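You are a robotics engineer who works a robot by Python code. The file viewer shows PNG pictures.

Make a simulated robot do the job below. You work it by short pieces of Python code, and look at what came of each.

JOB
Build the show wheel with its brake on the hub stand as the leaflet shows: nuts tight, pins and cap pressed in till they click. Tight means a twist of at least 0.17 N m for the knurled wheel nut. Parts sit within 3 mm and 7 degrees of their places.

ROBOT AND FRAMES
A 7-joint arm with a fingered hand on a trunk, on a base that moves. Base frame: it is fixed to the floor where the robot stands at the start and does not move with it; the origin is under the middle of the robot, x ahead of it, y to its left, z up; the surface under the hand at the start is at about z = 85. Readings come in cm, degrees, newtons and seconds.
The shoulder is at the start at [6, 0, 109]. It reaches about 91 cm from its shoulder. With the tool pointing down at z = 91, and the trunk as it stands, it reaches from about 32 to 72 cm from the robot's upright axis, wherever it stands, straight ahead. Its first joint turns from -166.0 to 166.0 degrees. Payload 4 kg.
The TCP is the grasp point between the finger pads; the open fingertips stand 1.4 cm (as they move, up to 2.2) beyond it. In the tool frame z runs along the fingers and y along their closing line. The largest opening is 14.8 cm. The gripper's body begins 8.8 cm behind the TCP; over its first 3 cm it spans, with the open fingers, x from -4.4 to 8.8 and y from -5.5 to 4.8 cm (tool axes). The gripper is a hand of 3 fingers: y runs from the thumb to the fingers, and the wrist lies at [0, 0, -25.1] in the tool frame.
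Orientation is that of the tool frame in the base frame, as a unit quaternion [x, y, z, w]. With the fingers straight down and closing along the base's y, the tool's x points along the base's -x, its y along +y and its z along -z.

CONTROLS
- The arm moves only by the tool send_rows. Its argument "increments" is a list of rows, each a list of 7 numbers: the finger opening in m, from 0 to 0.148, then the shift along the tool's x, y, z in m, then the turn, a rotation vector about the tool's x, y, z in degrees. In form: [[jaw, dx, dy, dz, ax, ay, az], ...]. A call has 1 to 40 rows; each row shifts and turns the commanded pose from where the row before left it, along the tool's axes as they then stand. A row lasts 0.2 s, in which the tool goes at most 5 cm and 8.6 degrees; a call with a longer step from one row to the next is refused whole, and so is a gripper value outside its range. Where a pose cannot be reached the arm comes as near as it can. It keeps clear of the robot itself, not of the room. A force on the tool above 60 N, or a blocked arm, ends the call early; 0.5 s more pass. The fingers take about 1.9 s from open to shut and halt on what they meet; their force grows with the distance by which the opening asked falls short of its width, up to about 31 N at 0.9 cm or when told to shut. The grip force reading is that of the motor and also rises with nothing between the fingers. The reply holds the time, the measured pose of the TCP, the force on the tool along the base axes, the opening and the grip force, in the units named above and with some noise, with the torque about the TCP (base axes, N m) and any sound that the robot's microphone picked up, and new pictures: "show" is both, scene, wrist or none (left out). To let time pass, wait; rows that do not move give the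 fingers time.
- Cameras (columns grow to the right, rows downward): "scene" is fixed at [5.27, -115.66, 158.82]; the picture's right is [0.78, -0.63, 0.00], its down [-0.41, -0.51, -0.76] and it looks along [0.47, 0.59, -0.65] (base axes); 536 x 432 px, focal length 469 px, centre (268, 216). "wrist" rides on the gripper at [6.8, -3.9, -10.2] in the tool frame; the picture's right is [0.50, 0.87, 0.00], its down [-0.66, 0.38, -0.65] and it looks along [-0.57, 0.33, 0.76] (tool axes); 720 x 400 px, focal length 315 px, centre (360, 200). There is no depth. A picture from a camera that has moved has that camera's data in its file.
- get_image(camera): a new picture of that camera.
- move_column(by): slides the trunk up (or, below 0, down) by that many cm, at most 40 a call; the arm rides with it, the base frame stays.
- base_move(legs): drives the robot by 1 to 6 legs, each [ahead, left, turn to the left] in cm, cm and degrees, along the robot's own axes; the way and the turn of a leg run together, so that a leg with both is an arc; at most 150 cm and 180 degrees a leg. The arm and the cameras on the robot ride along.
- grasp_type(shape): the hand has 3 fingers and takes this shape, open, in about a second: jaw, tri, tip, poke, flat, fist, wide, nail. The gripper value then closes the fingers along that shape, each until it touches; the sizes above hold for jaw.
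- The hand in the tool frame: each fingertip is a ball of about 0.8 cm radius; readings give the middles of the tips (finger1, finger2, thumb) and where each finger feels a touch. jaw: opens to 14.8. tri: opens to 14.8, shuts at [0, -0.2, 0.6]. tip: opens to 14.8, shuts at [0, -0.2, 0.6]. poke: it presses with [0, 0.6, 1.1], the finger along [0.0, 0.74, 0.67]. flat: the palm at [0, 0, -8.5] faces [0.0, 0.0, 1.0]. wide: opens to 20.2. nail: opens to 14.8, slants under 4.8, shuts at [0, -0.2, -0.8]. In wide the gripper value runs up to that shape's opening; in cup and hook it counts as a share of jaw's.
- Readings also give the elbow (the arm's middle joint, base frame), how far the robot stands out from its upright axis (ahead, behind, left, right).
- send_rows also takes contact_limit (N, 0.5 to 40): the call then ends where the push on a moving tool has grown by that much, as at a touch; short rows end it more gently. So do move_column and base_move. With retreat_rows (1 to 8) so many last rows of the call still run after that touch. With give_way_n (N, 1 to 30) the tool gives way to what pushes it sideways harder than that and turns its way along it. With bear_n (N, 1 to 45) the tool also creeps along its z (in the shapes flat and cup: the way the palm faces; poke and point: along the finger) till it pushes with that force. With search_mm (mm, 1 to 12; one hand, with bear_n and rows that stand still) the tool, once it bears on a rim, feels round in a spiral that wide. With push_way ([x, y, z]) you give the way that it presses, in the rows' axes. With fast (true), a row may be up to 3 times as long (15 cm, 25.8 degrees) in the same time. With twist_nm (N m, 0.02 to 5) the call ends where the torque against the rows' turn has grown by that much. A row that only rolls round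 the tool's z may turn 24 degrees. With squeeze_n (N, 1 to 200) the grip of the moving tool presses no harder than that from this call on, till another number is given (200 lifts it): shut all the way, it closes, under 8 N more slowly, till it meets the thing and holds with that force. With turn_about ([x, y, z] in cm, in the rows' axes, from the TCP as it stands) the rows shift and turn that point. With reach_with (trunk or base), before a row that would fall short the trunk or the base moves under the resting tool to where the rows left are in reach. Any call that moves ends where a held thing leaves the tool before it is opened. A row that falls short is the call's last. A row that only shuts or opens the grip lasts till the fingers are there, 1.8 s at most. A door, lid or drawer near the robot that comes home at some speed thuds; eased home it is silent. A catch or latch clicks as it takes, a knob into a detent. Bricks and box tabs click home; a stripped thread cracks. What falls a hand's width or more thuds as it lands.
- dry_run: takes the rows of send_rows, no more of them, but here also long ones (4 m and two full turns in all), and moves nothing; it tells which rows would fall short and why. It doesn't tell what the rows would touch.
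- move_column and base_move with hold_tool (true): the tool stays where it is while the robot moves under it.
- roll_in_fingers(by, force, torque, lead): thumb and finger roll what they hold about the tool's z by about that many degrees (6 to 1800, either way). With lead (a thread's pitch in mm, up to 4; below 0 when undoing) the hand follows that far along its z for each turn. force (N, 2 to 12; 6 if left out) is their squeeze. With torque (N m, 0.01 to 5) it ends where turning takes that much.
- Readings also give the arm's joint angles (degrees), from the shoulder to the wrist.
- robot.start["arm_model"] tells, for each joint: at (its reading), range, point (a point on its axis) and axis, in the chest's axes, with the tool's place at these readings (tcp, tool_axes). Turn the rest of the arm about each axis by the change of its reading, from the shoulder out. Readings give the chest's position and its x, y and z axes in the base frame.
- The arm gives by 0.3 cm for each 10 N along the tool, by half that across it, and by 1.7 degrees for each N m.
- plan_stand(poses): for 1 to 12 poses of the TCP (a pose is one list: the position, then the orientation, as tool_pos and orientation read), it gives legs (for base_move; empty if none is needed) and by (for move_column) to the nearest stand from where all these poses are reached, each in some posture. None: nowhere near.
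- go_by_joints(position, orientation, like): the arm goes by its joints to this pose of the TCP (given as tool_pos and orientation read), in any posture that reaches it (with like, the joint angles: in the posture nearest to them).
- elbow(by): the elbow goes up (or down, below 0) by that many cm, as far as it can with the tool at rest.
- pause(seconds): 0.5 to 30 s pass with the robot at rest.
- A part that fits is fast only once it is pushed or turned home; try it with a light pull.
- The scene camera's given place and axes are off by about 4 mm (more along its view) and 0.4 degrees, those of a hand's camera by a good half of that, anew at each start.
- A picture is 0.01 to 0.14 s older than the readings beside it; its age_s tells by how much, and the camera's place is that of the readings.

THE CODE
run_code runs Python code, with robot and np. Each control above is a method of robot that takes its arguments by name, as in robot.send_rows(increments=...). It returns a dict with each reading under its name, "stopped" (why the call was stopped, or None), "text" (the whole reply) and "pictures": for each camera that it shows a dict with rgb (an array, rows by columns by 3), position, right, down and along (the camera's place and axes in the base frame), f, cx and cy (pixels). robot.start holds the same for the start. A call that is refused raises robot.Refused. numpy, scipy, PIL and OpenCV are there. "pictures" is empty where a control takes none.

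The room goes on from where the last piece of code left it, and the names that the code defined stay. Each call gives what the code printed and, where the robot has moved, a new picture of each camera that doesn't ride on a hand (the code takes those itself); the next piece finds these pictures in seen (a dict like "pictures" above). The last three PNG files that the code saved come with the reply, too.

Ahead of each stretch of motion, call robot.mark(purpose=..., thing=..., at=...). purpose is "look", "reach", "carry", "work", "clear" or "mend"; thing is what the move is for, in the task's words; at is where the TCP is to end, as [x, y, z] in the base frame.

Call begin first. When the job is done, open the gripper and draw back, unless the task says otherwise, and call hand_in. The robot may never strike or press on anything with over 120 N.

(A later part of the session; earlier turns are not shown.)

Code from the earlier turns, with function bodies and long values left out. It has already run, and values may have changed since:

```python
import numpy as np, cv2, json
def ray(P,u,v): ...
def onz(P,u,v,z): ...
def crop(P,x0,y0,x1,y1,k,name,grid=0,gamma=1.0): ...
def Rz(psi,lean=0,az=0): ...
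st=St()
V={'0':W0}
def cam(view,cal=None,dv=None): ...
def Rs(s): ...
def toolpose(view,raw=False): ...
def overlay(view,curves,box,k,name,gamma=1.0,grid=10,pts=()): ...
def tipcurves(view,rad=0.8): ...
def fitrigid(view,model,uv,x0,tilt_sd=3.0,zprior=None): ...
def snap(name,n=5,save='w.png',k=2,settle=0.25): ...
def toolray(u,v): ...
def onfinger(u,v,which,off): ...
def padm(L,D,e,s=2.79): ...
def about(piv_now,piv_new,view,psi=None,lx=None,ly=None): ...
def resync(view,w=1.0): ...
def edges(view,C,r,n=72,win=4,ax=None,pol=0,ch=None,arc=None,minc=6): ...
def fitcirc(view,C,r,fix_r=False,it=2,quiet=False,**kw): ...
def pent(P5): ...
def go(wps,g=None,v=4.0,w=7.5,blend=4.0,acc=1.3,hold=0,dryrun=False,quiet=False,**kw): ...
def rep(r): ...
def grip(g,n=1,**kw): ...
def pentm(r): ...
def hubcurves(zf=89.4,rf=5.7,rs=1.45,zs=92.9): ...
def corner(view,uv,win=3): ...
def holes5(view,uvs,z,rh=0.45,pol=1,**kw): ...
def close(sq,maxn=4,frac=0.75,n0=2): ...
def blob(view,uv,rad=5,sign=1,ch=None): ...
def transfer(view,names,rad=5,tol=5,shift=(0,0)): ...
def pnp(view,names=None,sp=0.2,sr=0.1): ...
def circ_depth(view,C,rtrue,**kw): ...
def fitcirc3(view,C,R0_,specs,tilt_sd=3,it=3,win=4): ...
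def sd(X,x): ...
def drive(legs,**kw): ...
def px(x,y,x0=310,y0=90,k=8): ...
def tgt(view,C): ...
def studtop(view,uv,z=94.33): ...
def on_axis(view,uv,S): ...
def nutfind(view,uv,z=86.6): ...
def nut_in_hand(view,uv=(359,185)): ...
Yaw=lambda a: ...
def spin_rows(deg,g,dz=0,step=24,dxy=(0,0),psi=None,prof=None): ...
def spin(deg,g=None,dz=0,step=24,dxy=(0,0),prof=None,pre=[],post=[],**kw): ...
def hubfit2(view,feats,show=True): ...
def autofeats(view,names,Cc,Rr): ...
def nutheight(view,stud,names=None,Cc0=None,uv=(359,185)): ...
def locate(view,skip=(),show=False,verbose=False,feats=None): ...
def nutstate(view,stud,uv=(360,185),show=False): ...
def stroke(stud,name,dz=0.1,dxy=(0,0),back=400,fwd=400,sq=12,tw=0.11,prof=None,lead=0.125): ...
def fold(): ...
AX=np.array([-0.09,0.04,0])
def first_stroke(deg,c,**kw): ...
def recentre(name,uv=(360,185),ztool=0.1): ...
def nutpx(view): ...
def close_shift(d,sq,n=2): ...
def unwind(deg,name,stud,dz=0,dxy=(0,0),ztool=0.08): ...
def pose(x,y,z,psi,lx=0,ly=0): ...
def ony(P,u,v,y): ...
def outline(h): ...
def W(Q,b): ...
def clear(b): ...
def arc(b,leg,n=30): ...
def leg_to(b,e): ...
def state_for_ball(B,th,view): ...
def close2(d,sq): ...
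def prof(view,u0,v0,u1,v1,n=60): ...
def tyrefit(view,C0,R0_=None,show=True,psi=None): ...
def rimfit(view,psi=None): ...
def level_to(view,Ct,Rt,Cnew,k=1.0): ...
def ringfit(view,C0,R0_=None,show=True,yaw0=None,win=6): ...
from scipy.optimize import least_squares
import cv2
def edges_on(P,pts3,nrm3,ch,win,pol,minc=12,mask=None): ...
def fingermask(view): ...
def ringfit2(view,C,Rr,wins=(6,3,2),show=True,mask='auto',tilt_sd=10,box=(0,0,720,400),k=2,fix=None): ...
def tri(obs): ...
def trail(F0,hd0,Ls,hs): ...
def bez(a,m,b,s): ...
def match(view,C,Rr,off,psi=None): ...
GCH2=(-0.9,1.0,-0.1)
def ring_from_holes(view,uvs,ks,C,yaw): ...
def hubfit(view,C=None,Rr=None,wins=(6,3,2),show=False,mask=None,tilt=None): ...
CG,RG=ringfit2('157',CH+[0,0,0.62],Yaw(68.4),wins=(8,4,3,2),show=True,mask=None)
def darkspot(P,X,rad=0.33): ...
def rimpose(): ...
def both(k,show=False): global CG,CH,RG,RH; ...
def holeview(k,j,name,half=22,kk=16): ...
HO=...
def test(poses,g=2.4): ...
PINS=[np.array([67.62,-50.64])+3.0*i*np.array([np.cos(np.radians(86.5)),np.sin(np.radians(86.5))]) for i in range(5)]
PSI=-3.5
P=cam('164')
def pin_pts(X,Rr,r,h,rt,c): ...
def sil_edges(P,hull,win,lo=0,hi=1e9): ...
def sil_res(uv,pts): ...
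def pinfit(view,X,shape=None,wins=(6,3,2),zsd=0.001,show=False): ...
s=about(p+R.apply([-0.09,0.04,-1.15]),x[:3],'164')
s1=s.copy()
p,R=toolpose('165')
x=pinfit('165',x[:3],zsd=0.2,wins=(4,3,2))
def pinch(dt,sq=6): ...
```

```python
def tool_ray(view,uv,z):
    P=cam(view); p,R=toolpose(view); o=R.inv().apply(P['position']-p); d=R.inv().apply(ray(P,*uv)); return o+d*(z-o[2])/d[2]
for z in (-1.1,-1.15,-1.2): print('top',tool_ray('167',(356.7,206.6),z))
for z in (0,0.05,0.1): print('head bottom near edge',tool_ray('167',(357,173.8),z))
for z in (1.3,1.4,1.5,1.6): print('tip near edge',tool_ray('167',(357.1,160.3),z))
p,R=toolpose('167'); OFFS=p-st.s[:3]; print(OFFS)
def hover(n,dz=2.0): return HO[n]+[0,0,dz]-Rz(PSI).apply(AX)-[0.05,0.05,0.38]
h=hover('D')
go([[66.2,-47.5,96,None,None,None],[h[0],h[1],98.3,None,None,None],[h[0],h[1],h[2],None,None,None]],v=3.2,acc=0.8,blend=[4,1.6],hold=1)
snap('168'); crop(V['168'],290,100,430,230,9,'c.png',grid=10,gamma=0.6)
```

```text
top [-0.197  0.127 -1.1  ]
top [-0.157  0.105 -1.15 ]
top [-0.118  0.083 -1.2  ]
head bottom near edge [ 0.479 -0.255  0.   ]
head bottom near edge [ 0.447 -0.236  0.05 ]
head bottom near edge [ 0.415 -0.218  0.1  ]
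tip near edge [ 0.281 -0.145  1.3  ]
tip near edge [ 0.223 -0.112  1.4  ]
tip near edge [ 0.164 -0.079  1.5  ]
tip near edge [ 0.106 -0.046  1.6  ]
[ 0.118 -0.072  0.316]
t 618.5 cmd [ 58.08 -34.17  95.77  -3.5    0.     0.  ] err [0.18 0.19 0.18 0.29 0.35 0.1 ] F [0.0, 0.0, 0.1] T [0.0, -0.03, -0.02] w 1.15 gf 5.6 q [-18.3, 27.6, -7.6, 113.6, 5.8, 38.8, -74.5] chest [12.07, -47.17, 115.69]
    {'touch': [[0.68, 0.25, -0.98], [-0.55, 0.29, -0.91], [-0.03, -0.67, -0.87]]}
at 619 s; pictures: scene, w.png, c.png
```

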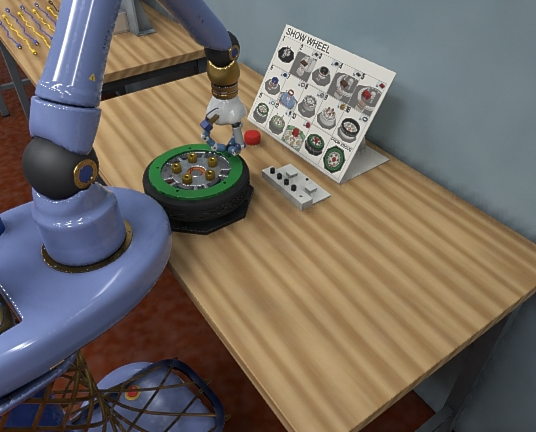

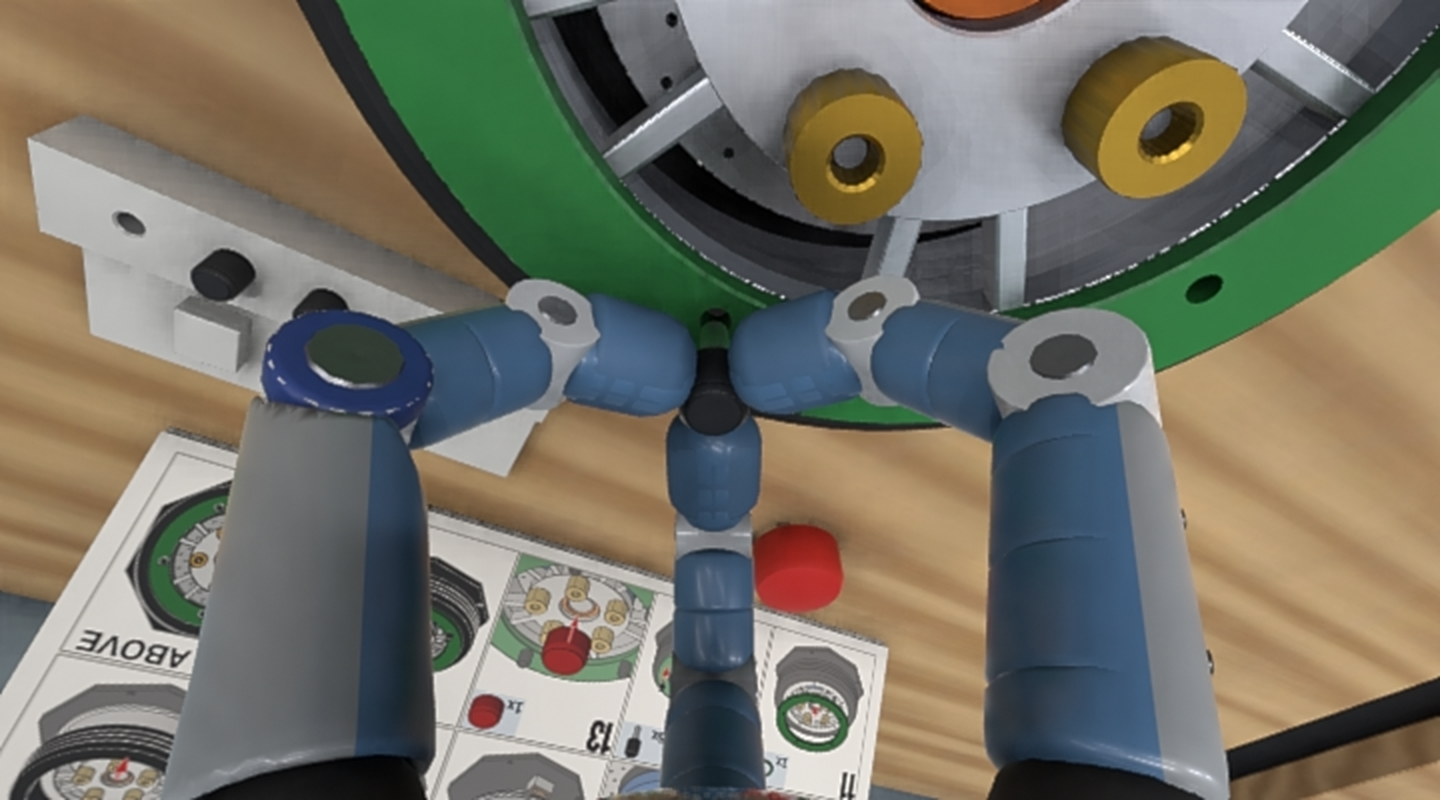

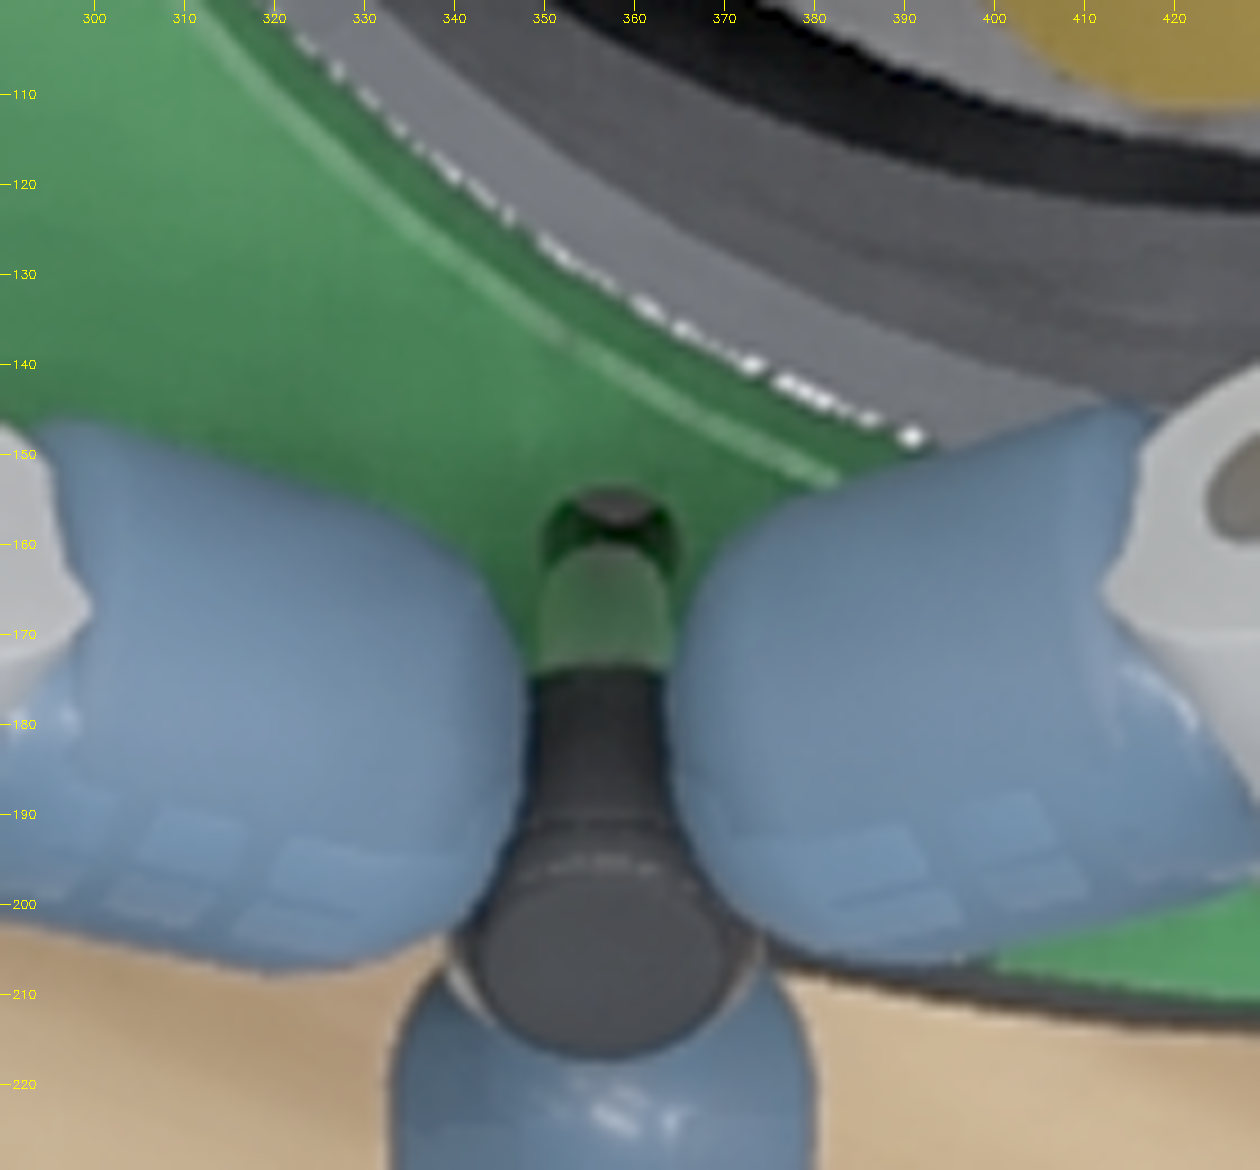

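```python
PM=np.zeros((400,720),np.uint8)
for poly in ([(80,400),(120,195),(128,160),(160,150),(205,158),(250,135),(300,140),(345,152),(368,152),(415,138),(462,135),(510,152),(580,155),(590,215),(625,400)],):
    cv2.fillPoly(PM,[np.array(poly,np.int32)],1)
PM2=PM.copy(); cv2.fillPoly(PM2,[np.array([(395,207),(490,200),(490,400),(395,400)],np.int32)],0); PM2=PM2.astype(bool)
def holefit(view,X,arc=(-100,100),win=4):
    P=cam(view); a=np.degrees(np.arctan2(*(P['position']-X)[1::-1])); t=np.radians(a+np.arange(arc[0],arc[1]+1,10.)); e=np.stack([np.cos(t),np.sin(t),0*t],1); X=X.copy()
    for w in (win,2):
        uv,i=edges_on(P,X+0.355*e,e,GCH2,w,1,minc=6); Q=np.array([onz(P,*q,X[2]) for q in uv])
        s=least_squares(lambda x:np.r_[(np.hypot(Q[:,0]-x[0],Q[:,1]-x[1])-x[2])/0.02,(x[2]-0.355)/0.005],[X[0],X[1],0.355],loss='soft_l1'); X[:2]=s.x[:2]
    return X,len(uv)
def holeloc(view,n,show=False):
    global CG,RG
    k='CBAED'.index(n); p,R=toolpose(view)
    C_,R_=ringfit2(view,[49.05,-33.38,94.12],Yaw(67.3),wins=(9,5,3,2),show=show,mask=PM2,tilt_sd=0.15)
    X=C_+R_.apply(Yaw(72*k).apply([9.2,0,0])); X2,m=holefit(view,X)
    print('hole',n,'model in tool',np.round(R.inv().apply(X-p),3),'seen',np.round(R.inv().apply(X2-p),3),m); return X2
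X=holeloc('168','D',show=True); p,R=toolpose('168')
print('pin top',tool_ray('168',(356.8,206.0),-1.15),'tip edge',tool_ray('168',(357.1,160.0),1.6))
```

```text
ring [ 49.207 -33.381  94.023] yaw 67.67 lean [-0.11 -0.11] n [34, 18] mad 0.32 in tool [9.092 0.267 1.825] n tool [-0.24  0.04] sd [0.037 0.019 0.022 0.158 0.168 0.238]
hole D model in tool [-0.107  0.098  1.864] seen [-0.057  0.082  1.863] 21
pin top [-0.128  0.093 -1.15 ] tip edge [ 0.12  -0.054  1.6  ]
at 619 s; pictures: c.png
```

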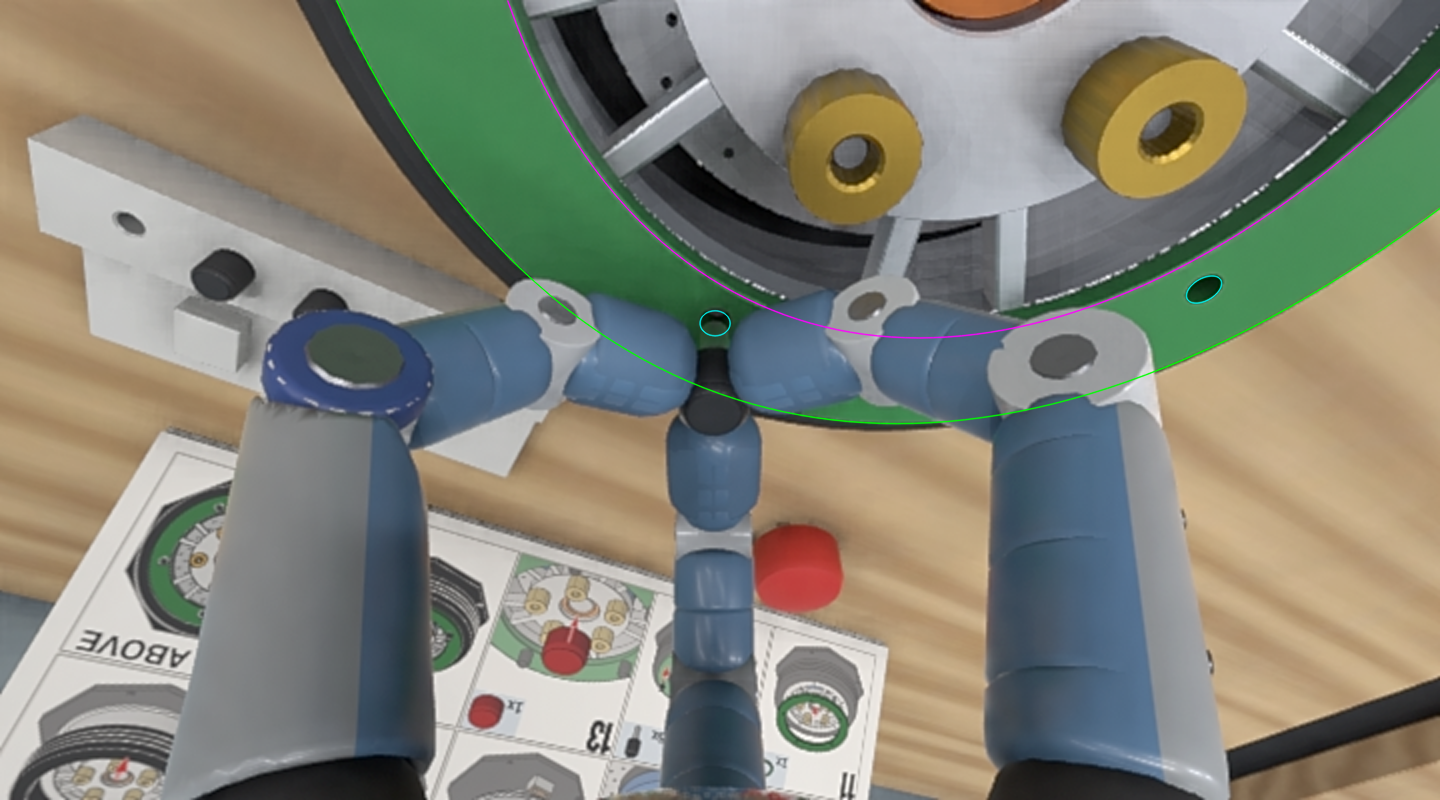

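```python
PAX=np.array([-0.13,0.09,0]); d=X-(p+R.apply(PAX+[0,0,R.inv().apply(X-p)[2]])); z0=st.s[2]; zt=R.inv().apply(X-p)[2]; print(d)
robot.mark(purpose='work',thing='pin 1',at=[float(v) for v in X])
go([[st.s[0]+d[0],st.s[1]+d[1],z0-0.08,None,None,None],[None,None,z0-zt+0.1,None,None,None]],v=0.25,acc=0.08,blend=0.05,contact_limit=4)
snap('169'); crop(V['169'],290,120,430,250,9,'c.png',grid=10,gamma=0.6)
X=holeloc('169','D') if False else None
C_,R_=ringfit2('169',[49.05,-33.38,94.12],Yaw(67.3),wins=(9,5,3,2),show=False,mask=PM2,tilt_sd=0.15); print('pin top',tool_ray('169',(356.8,206.0),-1.15))
```

```text
[-0.073 -0.004 -0.   ]
t 620.2 cmd [ 58.01 -34.17  95.13  -3.5    0.     0.  ] err [0.13 0.13 0.56 0.29 0.35 0.1 ] F [1.0, -0.5, -0.3] T [-0.01, 0.02, 0.02] w 1.15 gf 5.9 q [-18.2, 27.7, -7.4, 114.2, 5.8, 38.1, -74.5] chest [12.07, -47.17, 115.68]
   STOP stopped in row 6: the force on the tool changed by as much as was asked; the commanded pose now lies on the row's line, as far along as the tool got
    {'touch': [[0.74, 0.27, -0.86], [-0.54, 0.3, -0.86], [-0.02, -0.61, -0.92]]}
ring [ 49.13  -33.328  94.068] yaw 67.64 lean [-0.13 -0.04] n [38, 18] mad 0.29 in tool [8.877 0.349 1.547] n tool [-0.27  0.21] sd [0.039 0.018 0.02  0.132 0.172 0.244]
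pin top [-0.128  0.093 -1.15 ]
at 620 s; pictures: scene, w.png, c.png
```

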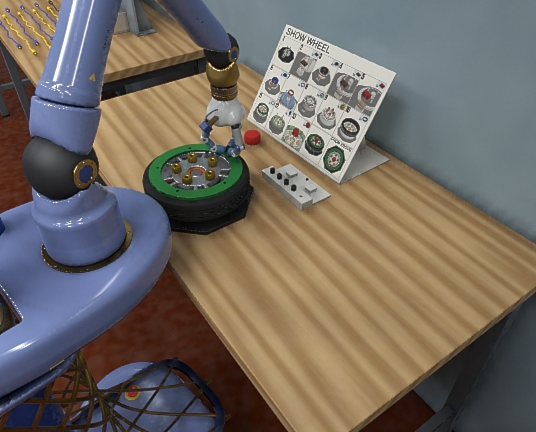

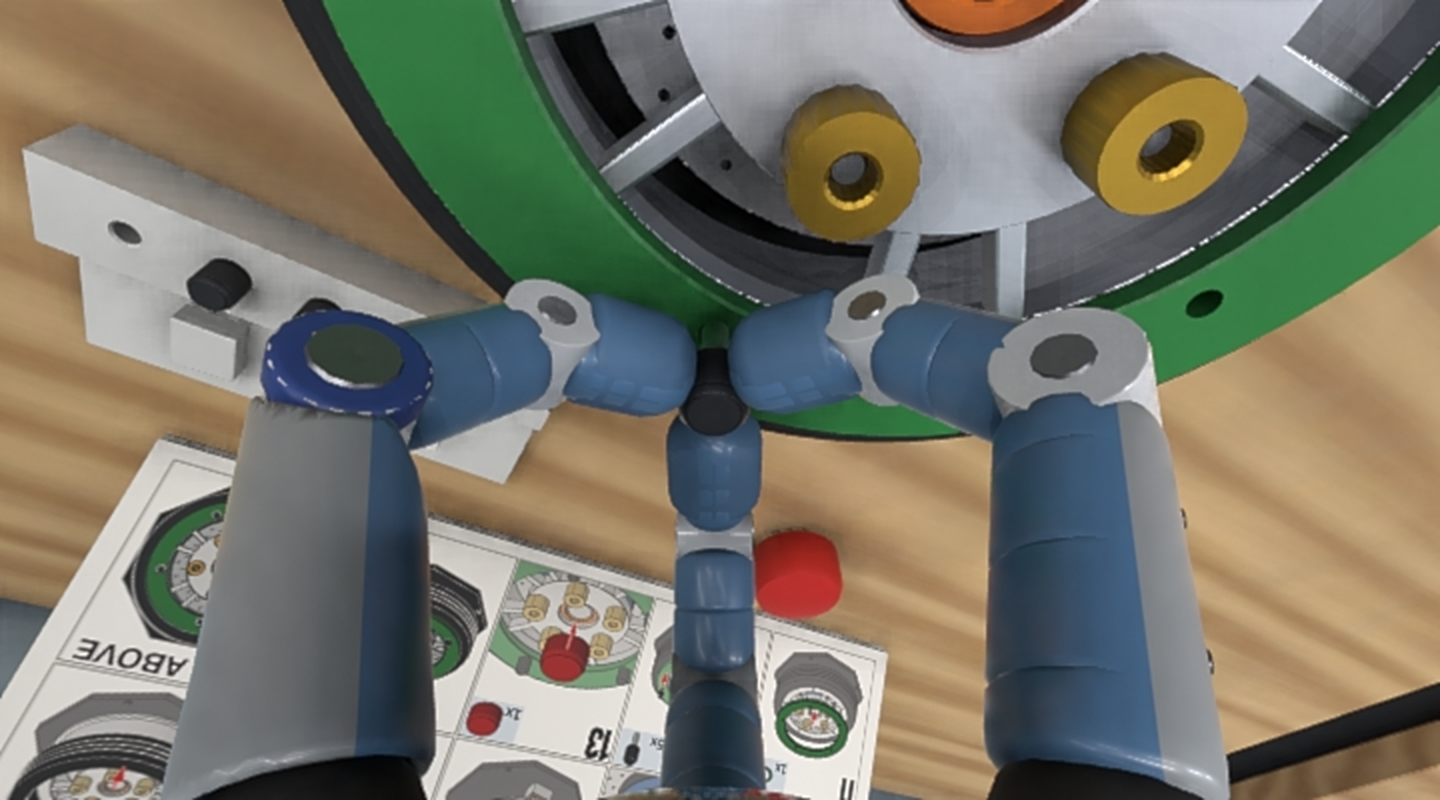

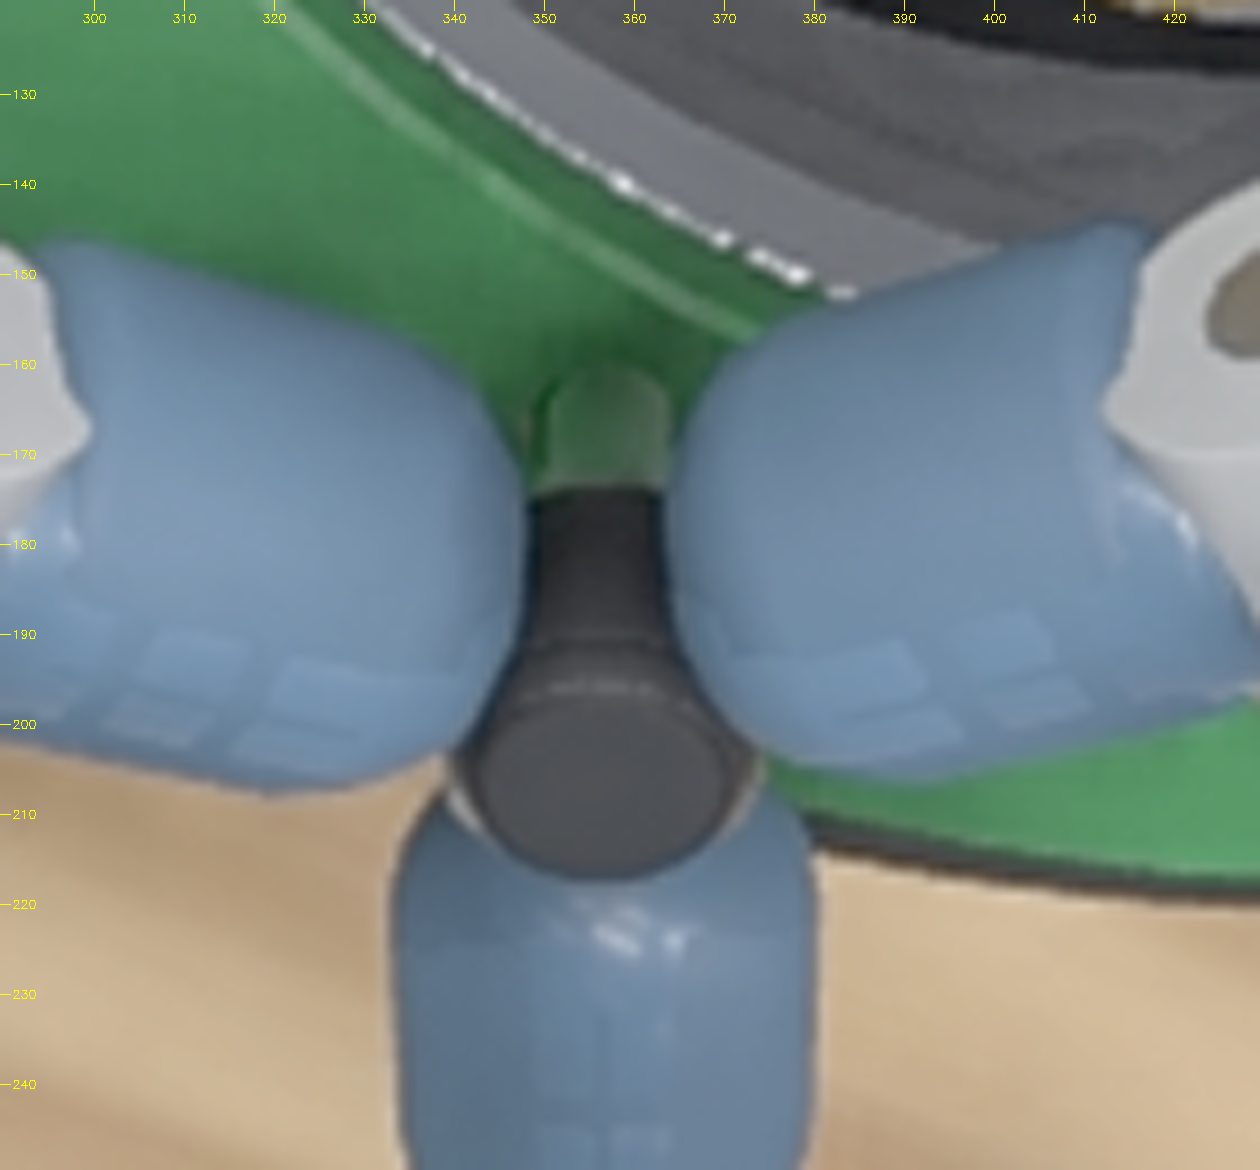

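```python
p,R=toolpose('169'); X=C_+R_.apply(Yaw(288).apply([9.2,0,0]))+R.apply([0.05,-0.016,0]); q=R.inv().apply(X-p); print(q)
st.s[:3]=p-OFFS*0; fold(); st.s[:3]=p
dt=q-PAX; dt[2]=0
rows=[[0,dt[0]*0.6/100,dt[1]*0.6/100,-0.0003,0,0,0],[0,dt[0]*0.4/100,dt[1]*0.4/100,0,0,0,0],[0,0,0,0,0,0,0]]+[[0,0,0,0.001,0,0,0]]*3+[[0,0,0,0.002,0,0,0]]*6
r=robot.send_rows(increments=rows,contact_limit=4); st.last=r; rep(r)
snap('170'); crop(V['170'],290,120,430,250,9,'c.png',grid=10,gamma=0.6); st.s[:3]=toolpose('170')[0]
C_,R_=ringfit2('170',[49.05,-33.38,94.12],Yaw(67.3),wins=(9,5,3,2),show=False,mask=PM2,tilt_sd=0.15)
```

```text
[-0.271  0.172  1.589]
t 623.3 cmd [ 57.96 -34.2   95.68  -3.21   0.35   0.1 ] err [ 0.22  0.13 -0.97  0.    0.    0.  ] F [0.8, -0.4, -1.2] T [0.0, 0.0, -0.01] w 1.22 gf 6.0 q [-17.9, 29.2, -7.0, 113.9, 5.9, 36.8, -74.4] chest [12.07, -47.17, 115.68]
   STOP stopped in row 12: the force on the tool changed by as much as was asked; the commanded pose now lies on the row's line, as far along as the tool got
    {'touch': [[0.7, 0.2, -0.92], [-0.65, 0.19, -0.91], [0.0, -0.82, -0.96]]}
ring [ 49.18  -33.48   94.063] yaw 67.82 lean [-0.07 -0.01] n [37, 18] mad 0.27 in tool [9.02  0.228 0.512] n tool [-0.26  0.21] sd [0.036 0.017 0.018 0.122 0.142 0.227]
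at 623 s; pictures: scene, w.png, c.png
```

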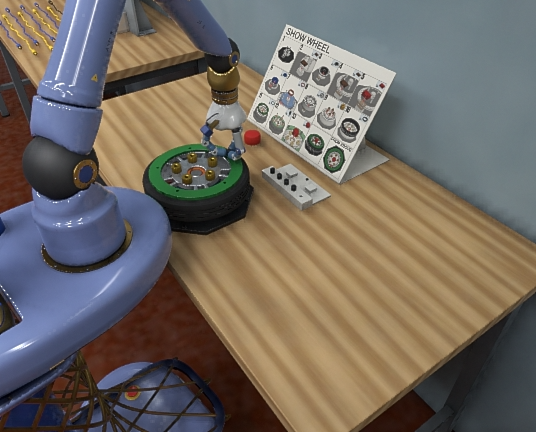

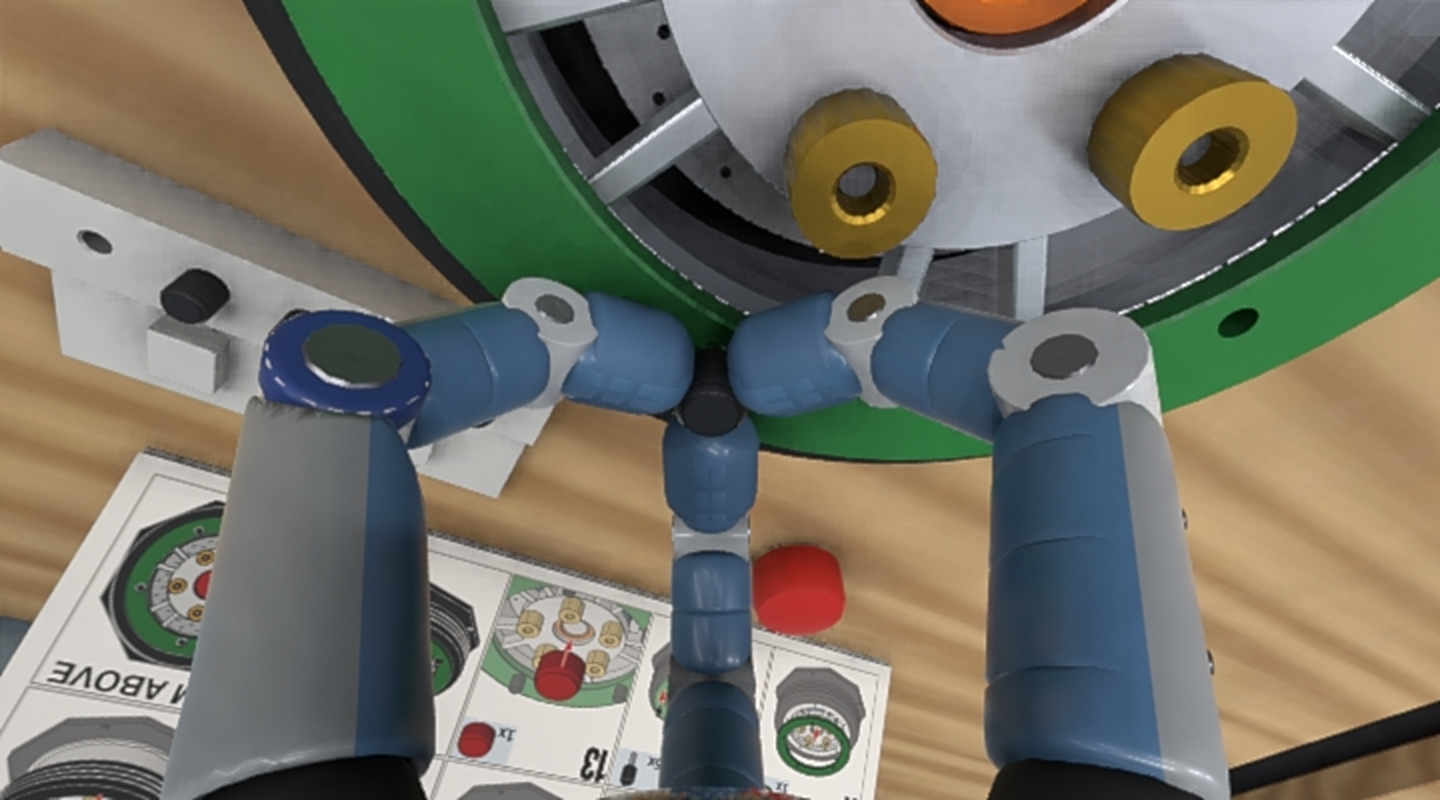

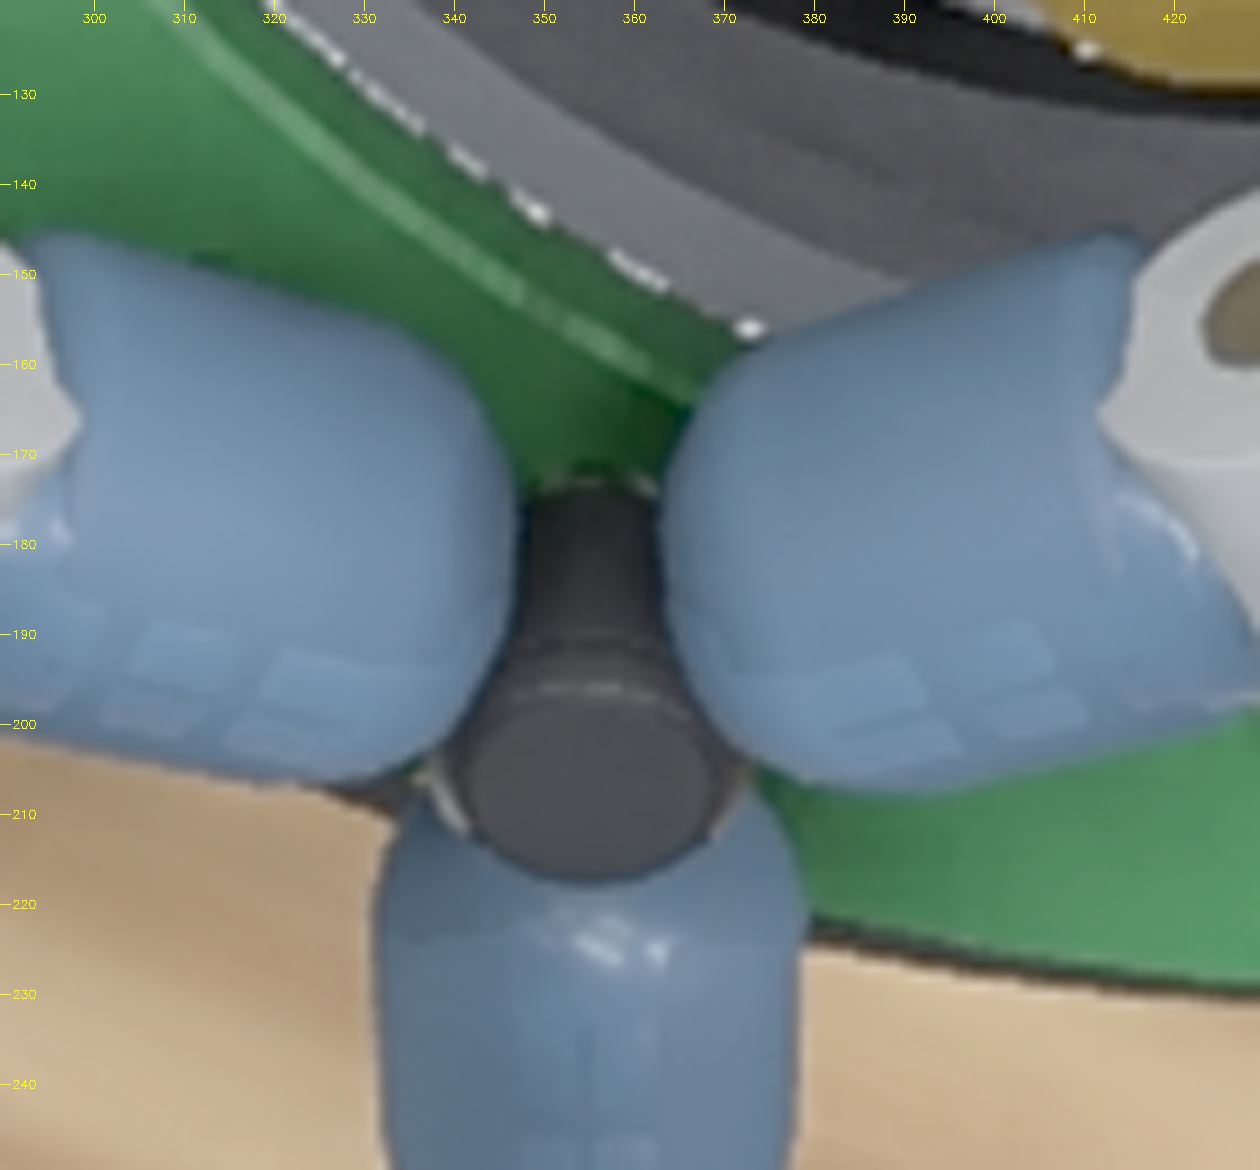

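```python
rows=[[0,0,0,0.0012,0,0,0]]*9
r=robot.send_rows(increments=rows,contact_limit=20,squeeze_n=11); st.last=r; rep(r); print(r['fingertips'])
snap('171'); crop(V['171'],290,120,430,250,9,'c.png',grid=10,gamma=0.6); st.s[:3]=toolpose('171')[0]
C_,R_=ringfit2('171',[49.1,-33.4,94.08],Yaw(67.7),wins=(9,5,3,2),show=False,mask=PM2,tilt_sd=0.15)
```

```text
t 625.4 cmd [ 58.17 -34.23  94.63  -3.21   0.35   0.1 ] err [ 0.2   0.1  -0.49  0.    0.    0.11] F [-3.3, 0.8, 6.3] T [0.02, 0.02, 0.0] w 1.16 gf 11.3 q [-17.6, 30.1, -6.8, 113.8, 6.0, 36.0, -74.6] chest [12.1, -47.2, 115.71]
    {'touch': [[0.68, 0.35, -0.59], [-0.6, 0.39, -0.95], [0.16, -0.64, -0.88]], 'heard': 'snap'}
[[1.11, 0.59, -0.86], [-0.95, 0.58, -0.94], [-0.03, -1.22, -0.92]]
ring [ 49.28  -33.379  93.886] yaw 67.78 lean [-0.06 -0.02] n [36, 18] mad 0.36 in tool [ 9.08   0.217 -0.058] n tool [-0.39  0.33] sd [0.035 0.018 0.017 0.121 0.135 0.226]
at 625 s; pictures: scene, w.png, c.png
```

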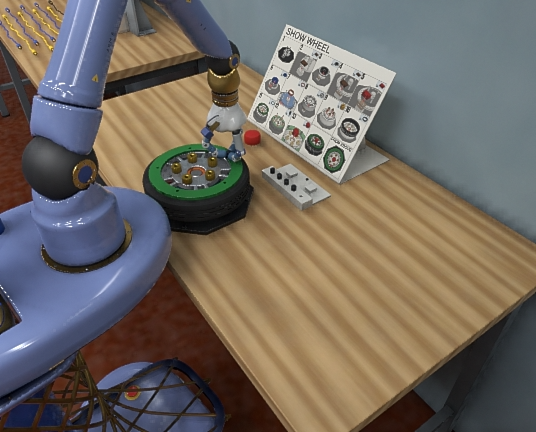

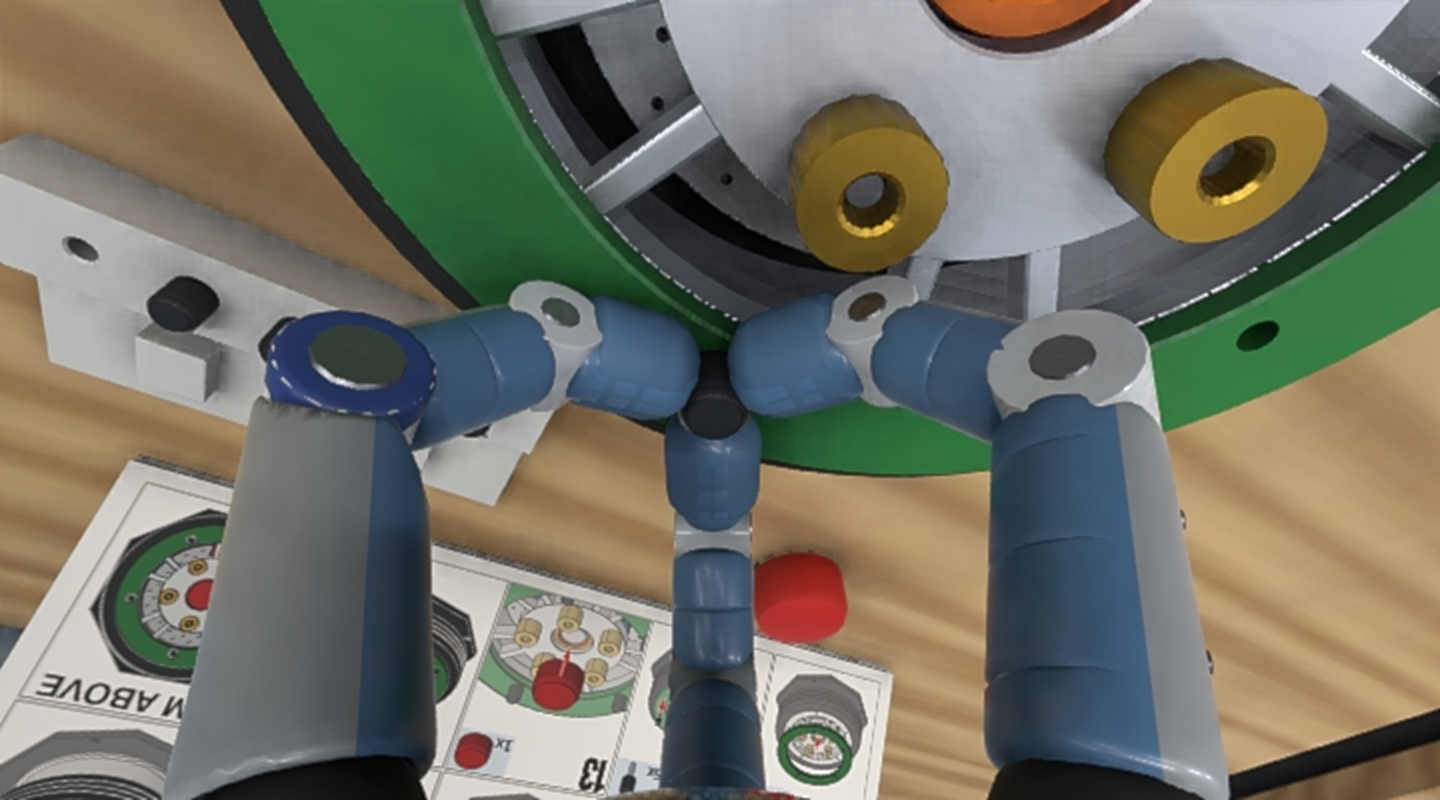

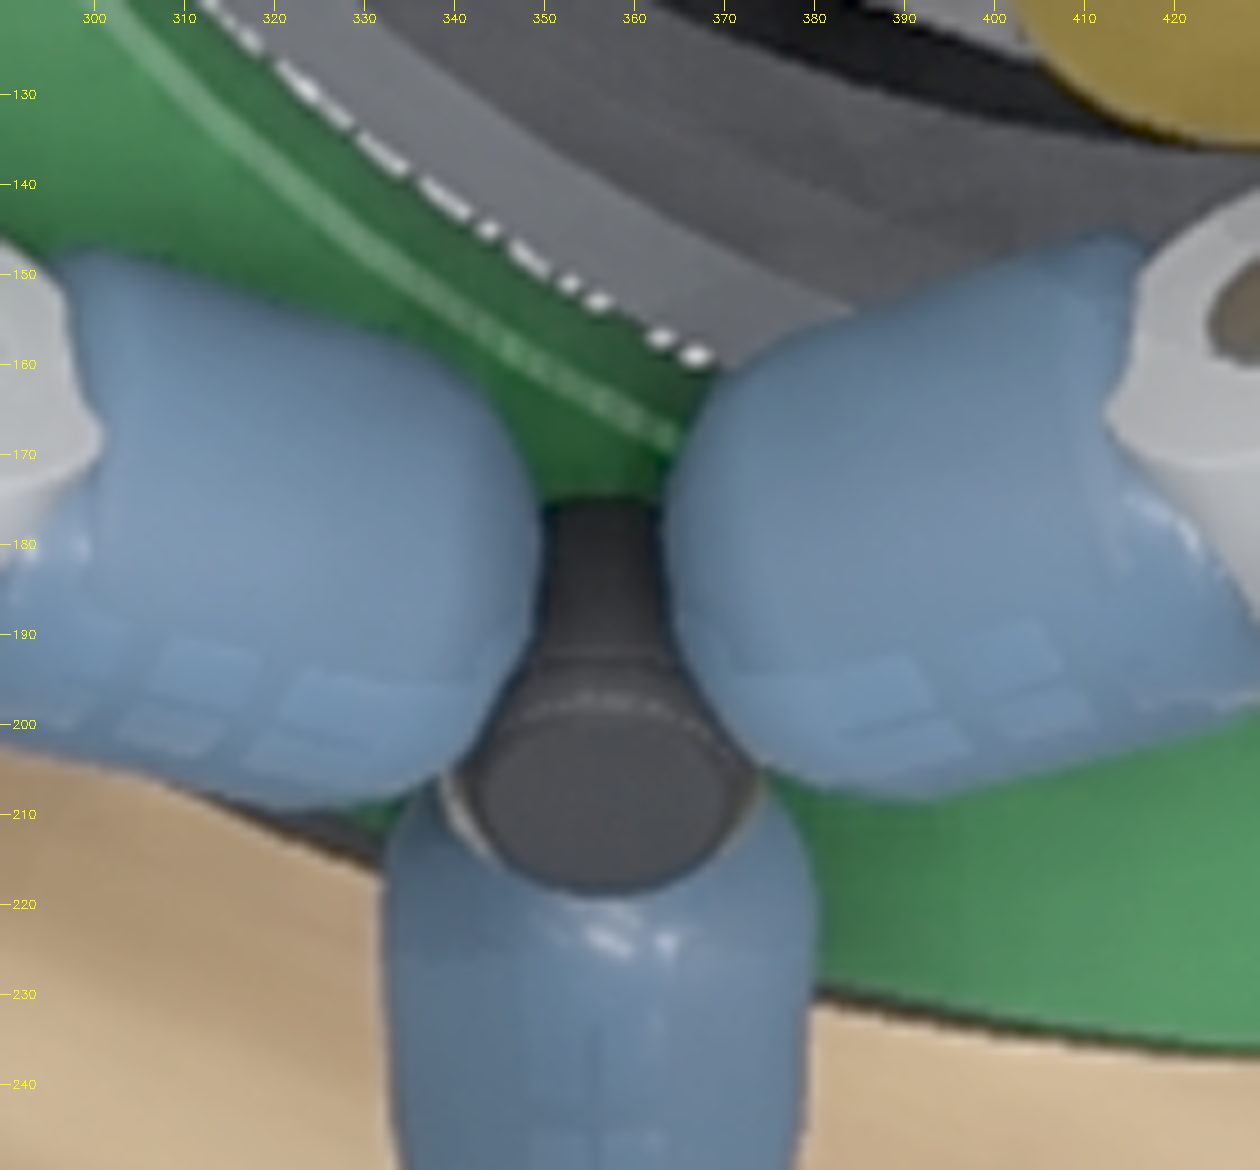

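```python
def pull(d=0.5,lim=30):
    n=3; r=robot.send_rows(increments=[[0,0,0,-d/n/100,0,0,0]]*n+[[0,0,0,0,0,0,0]]*2); st.last=r; st.s[2]+=d; rep(r); return r
r=pull(0.55)
snap('172'); st.s[:3]=toolpose('172')[0]
C_,R_=ringfit2('172',[49.1,-33.4,94.0],Yaw(67.7),wins=(9,5,3,2),show=False,mask=PM2,tilt_sd=0.15)
```

```text
t 626.5 cmd [ 58.33 -34.13  94.45  -3.21   0.35   0.1 ] err [ 0.01  0.02 -0.28  0.    0.    0.  ] F [-1.85, 1.81, -1.77] T [0.01, 0.04, 0.01] w 1.03 gf 11.0 q [-17.6, 29.9, -6.8, 113.9, 5.9, 36.2, -74.6] chest [12.15, -47.18, 115.71]
    {'touch': [[0.67, 0.3, -0.67], [-0.57, 0.3, -0.89], [0.1, -0.7, -0.94]]}
ring [ 49.133 -33.426  94.237] yaw 67.72 lean [-0.03  0.05] n [37, 18] mad 0.27 in tool [9.086 0.277 0.055] n tool [-0.28  0.23] sd [0.034 0.018 0.017 0.126 0.127 0.22 ]
at 627 s; pictures: scene, w.png
```

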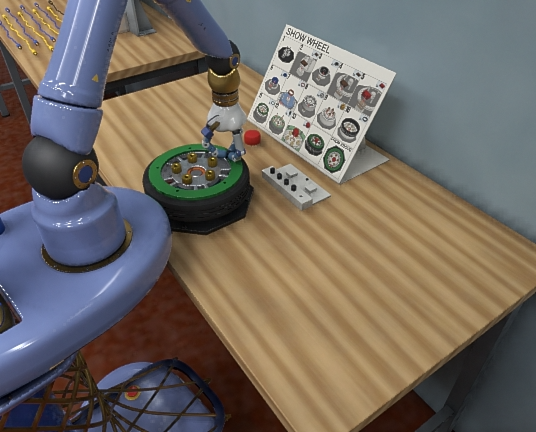

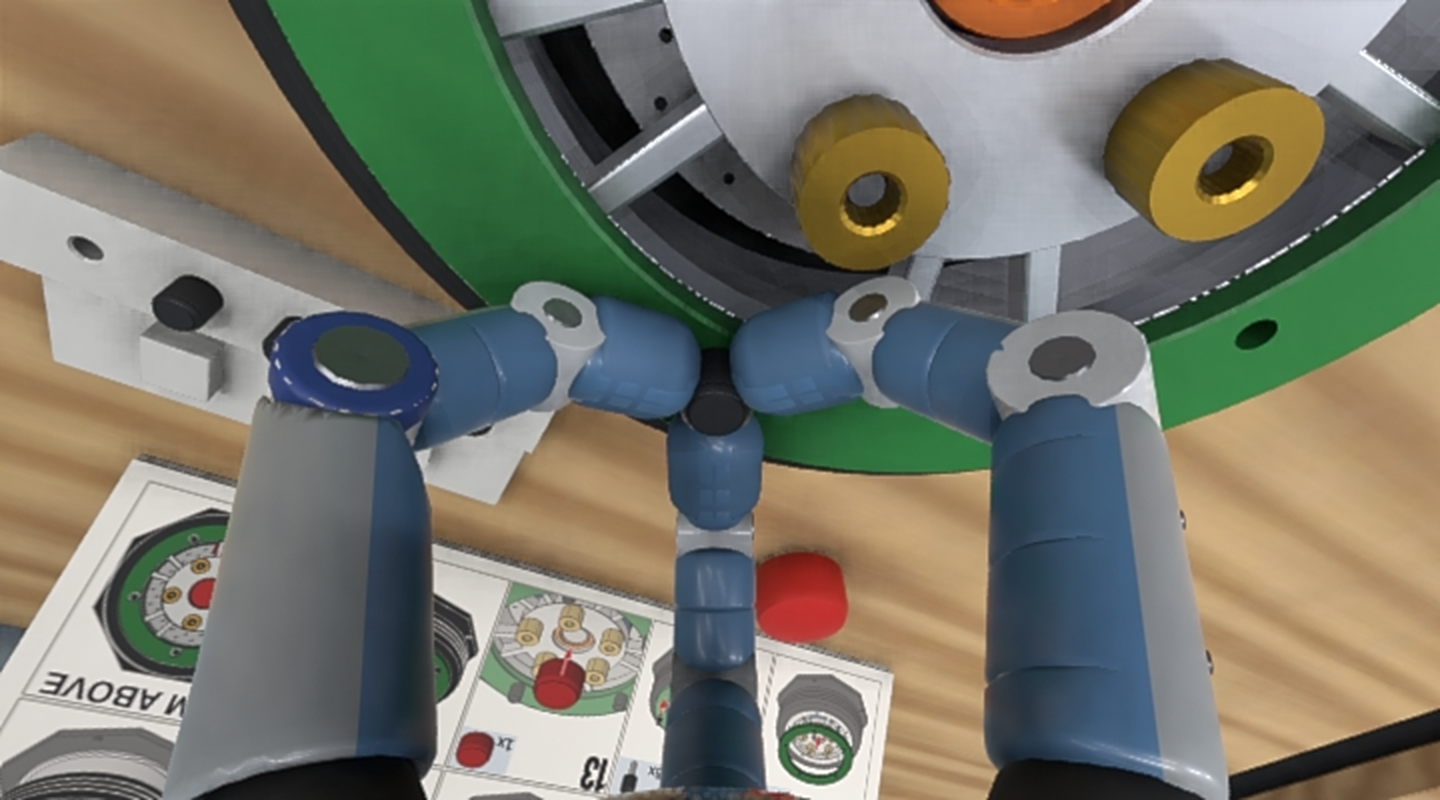

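```python
PINS=[q+[0.1,0.09] for q in PINS]
def to_pin(i,k):
    T=PINS[i]-Rz(PSI).apply(AX)[:2]; a=st.s[:3].copy()
    robot.mark(purpose='clear',thing='pin %d'%i,at=[float(a[0]),float(a[1]),float(a[2]+2)])
    grip(2.6,n=1)
    robot.mark(purpose='reach',thing='pin %d'%(i+1),at=[float(T[0]),float(T[1]),89.2])
    u_=(T-a[:2])/np.linalg.norm(T-a[:2])
    go([[None,None,97.3,None,0,0],[*(T-3*u_),97.0,PSI,0,0],[T[0],T[1],92.5,PSI,0,0],[T[0],T[1],89.1,PSI,0,0]],v=3.5,w=6,acc=0.9,blend=[1.0,3,2.0],hold=1)
    snap(k); x=pinfit(k,np.r_[PINS[i],88.3],wins=(8,4,2),show=True); return x
fold(); st.s[:3]=toolpose('172')[0]+[0,0,0.1]
x=to_pin(1,'173')
```

```text
t 627.8 cmd [ 58.19 -34.24  94.44  -3.21   0.35   0.1 ] err [ 0.13  0.14 -0.18  0.    0.    0.  ] F [-0.6, 0.49, -0.41] T [-0.01, 0.0, -0.02] w 2.51 gf 0.1 q [-17.6, 29.8, -6.8, 113.8, 5.9, 36.3, -74.6] chest [12.2, -47.11, 115.68]
   tips [[1.9, 1.05, -0.83], [-1.73, 1.04, -0.83], [0.03, -2.06, -0.76]] r [2.17 2.02 2.06]
t 630.0 cmd [ 67.81 -47.59  89.1   -3.5    0.     0.  ] err [ 0.16  0.37 -0.2  -0.4   0.    0.  ] F [-0.1, -0.5, 0.4] T [0.0, 0.01, 0.01] w 2.56 gf 0.1 q [0.7, 45.5, -7.2, 95.5, 7.9, 39.5, -92.9] chest [12.2, -47.13, 115.68]
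pin [ 67.932 -47.457  88.3     0.685   1.21    0.6     0.24 ] 77 mad 0.20 in tool [-0.221 -0.084  0.692]
at 630 s; pictures: scene, w.png, c.png
```

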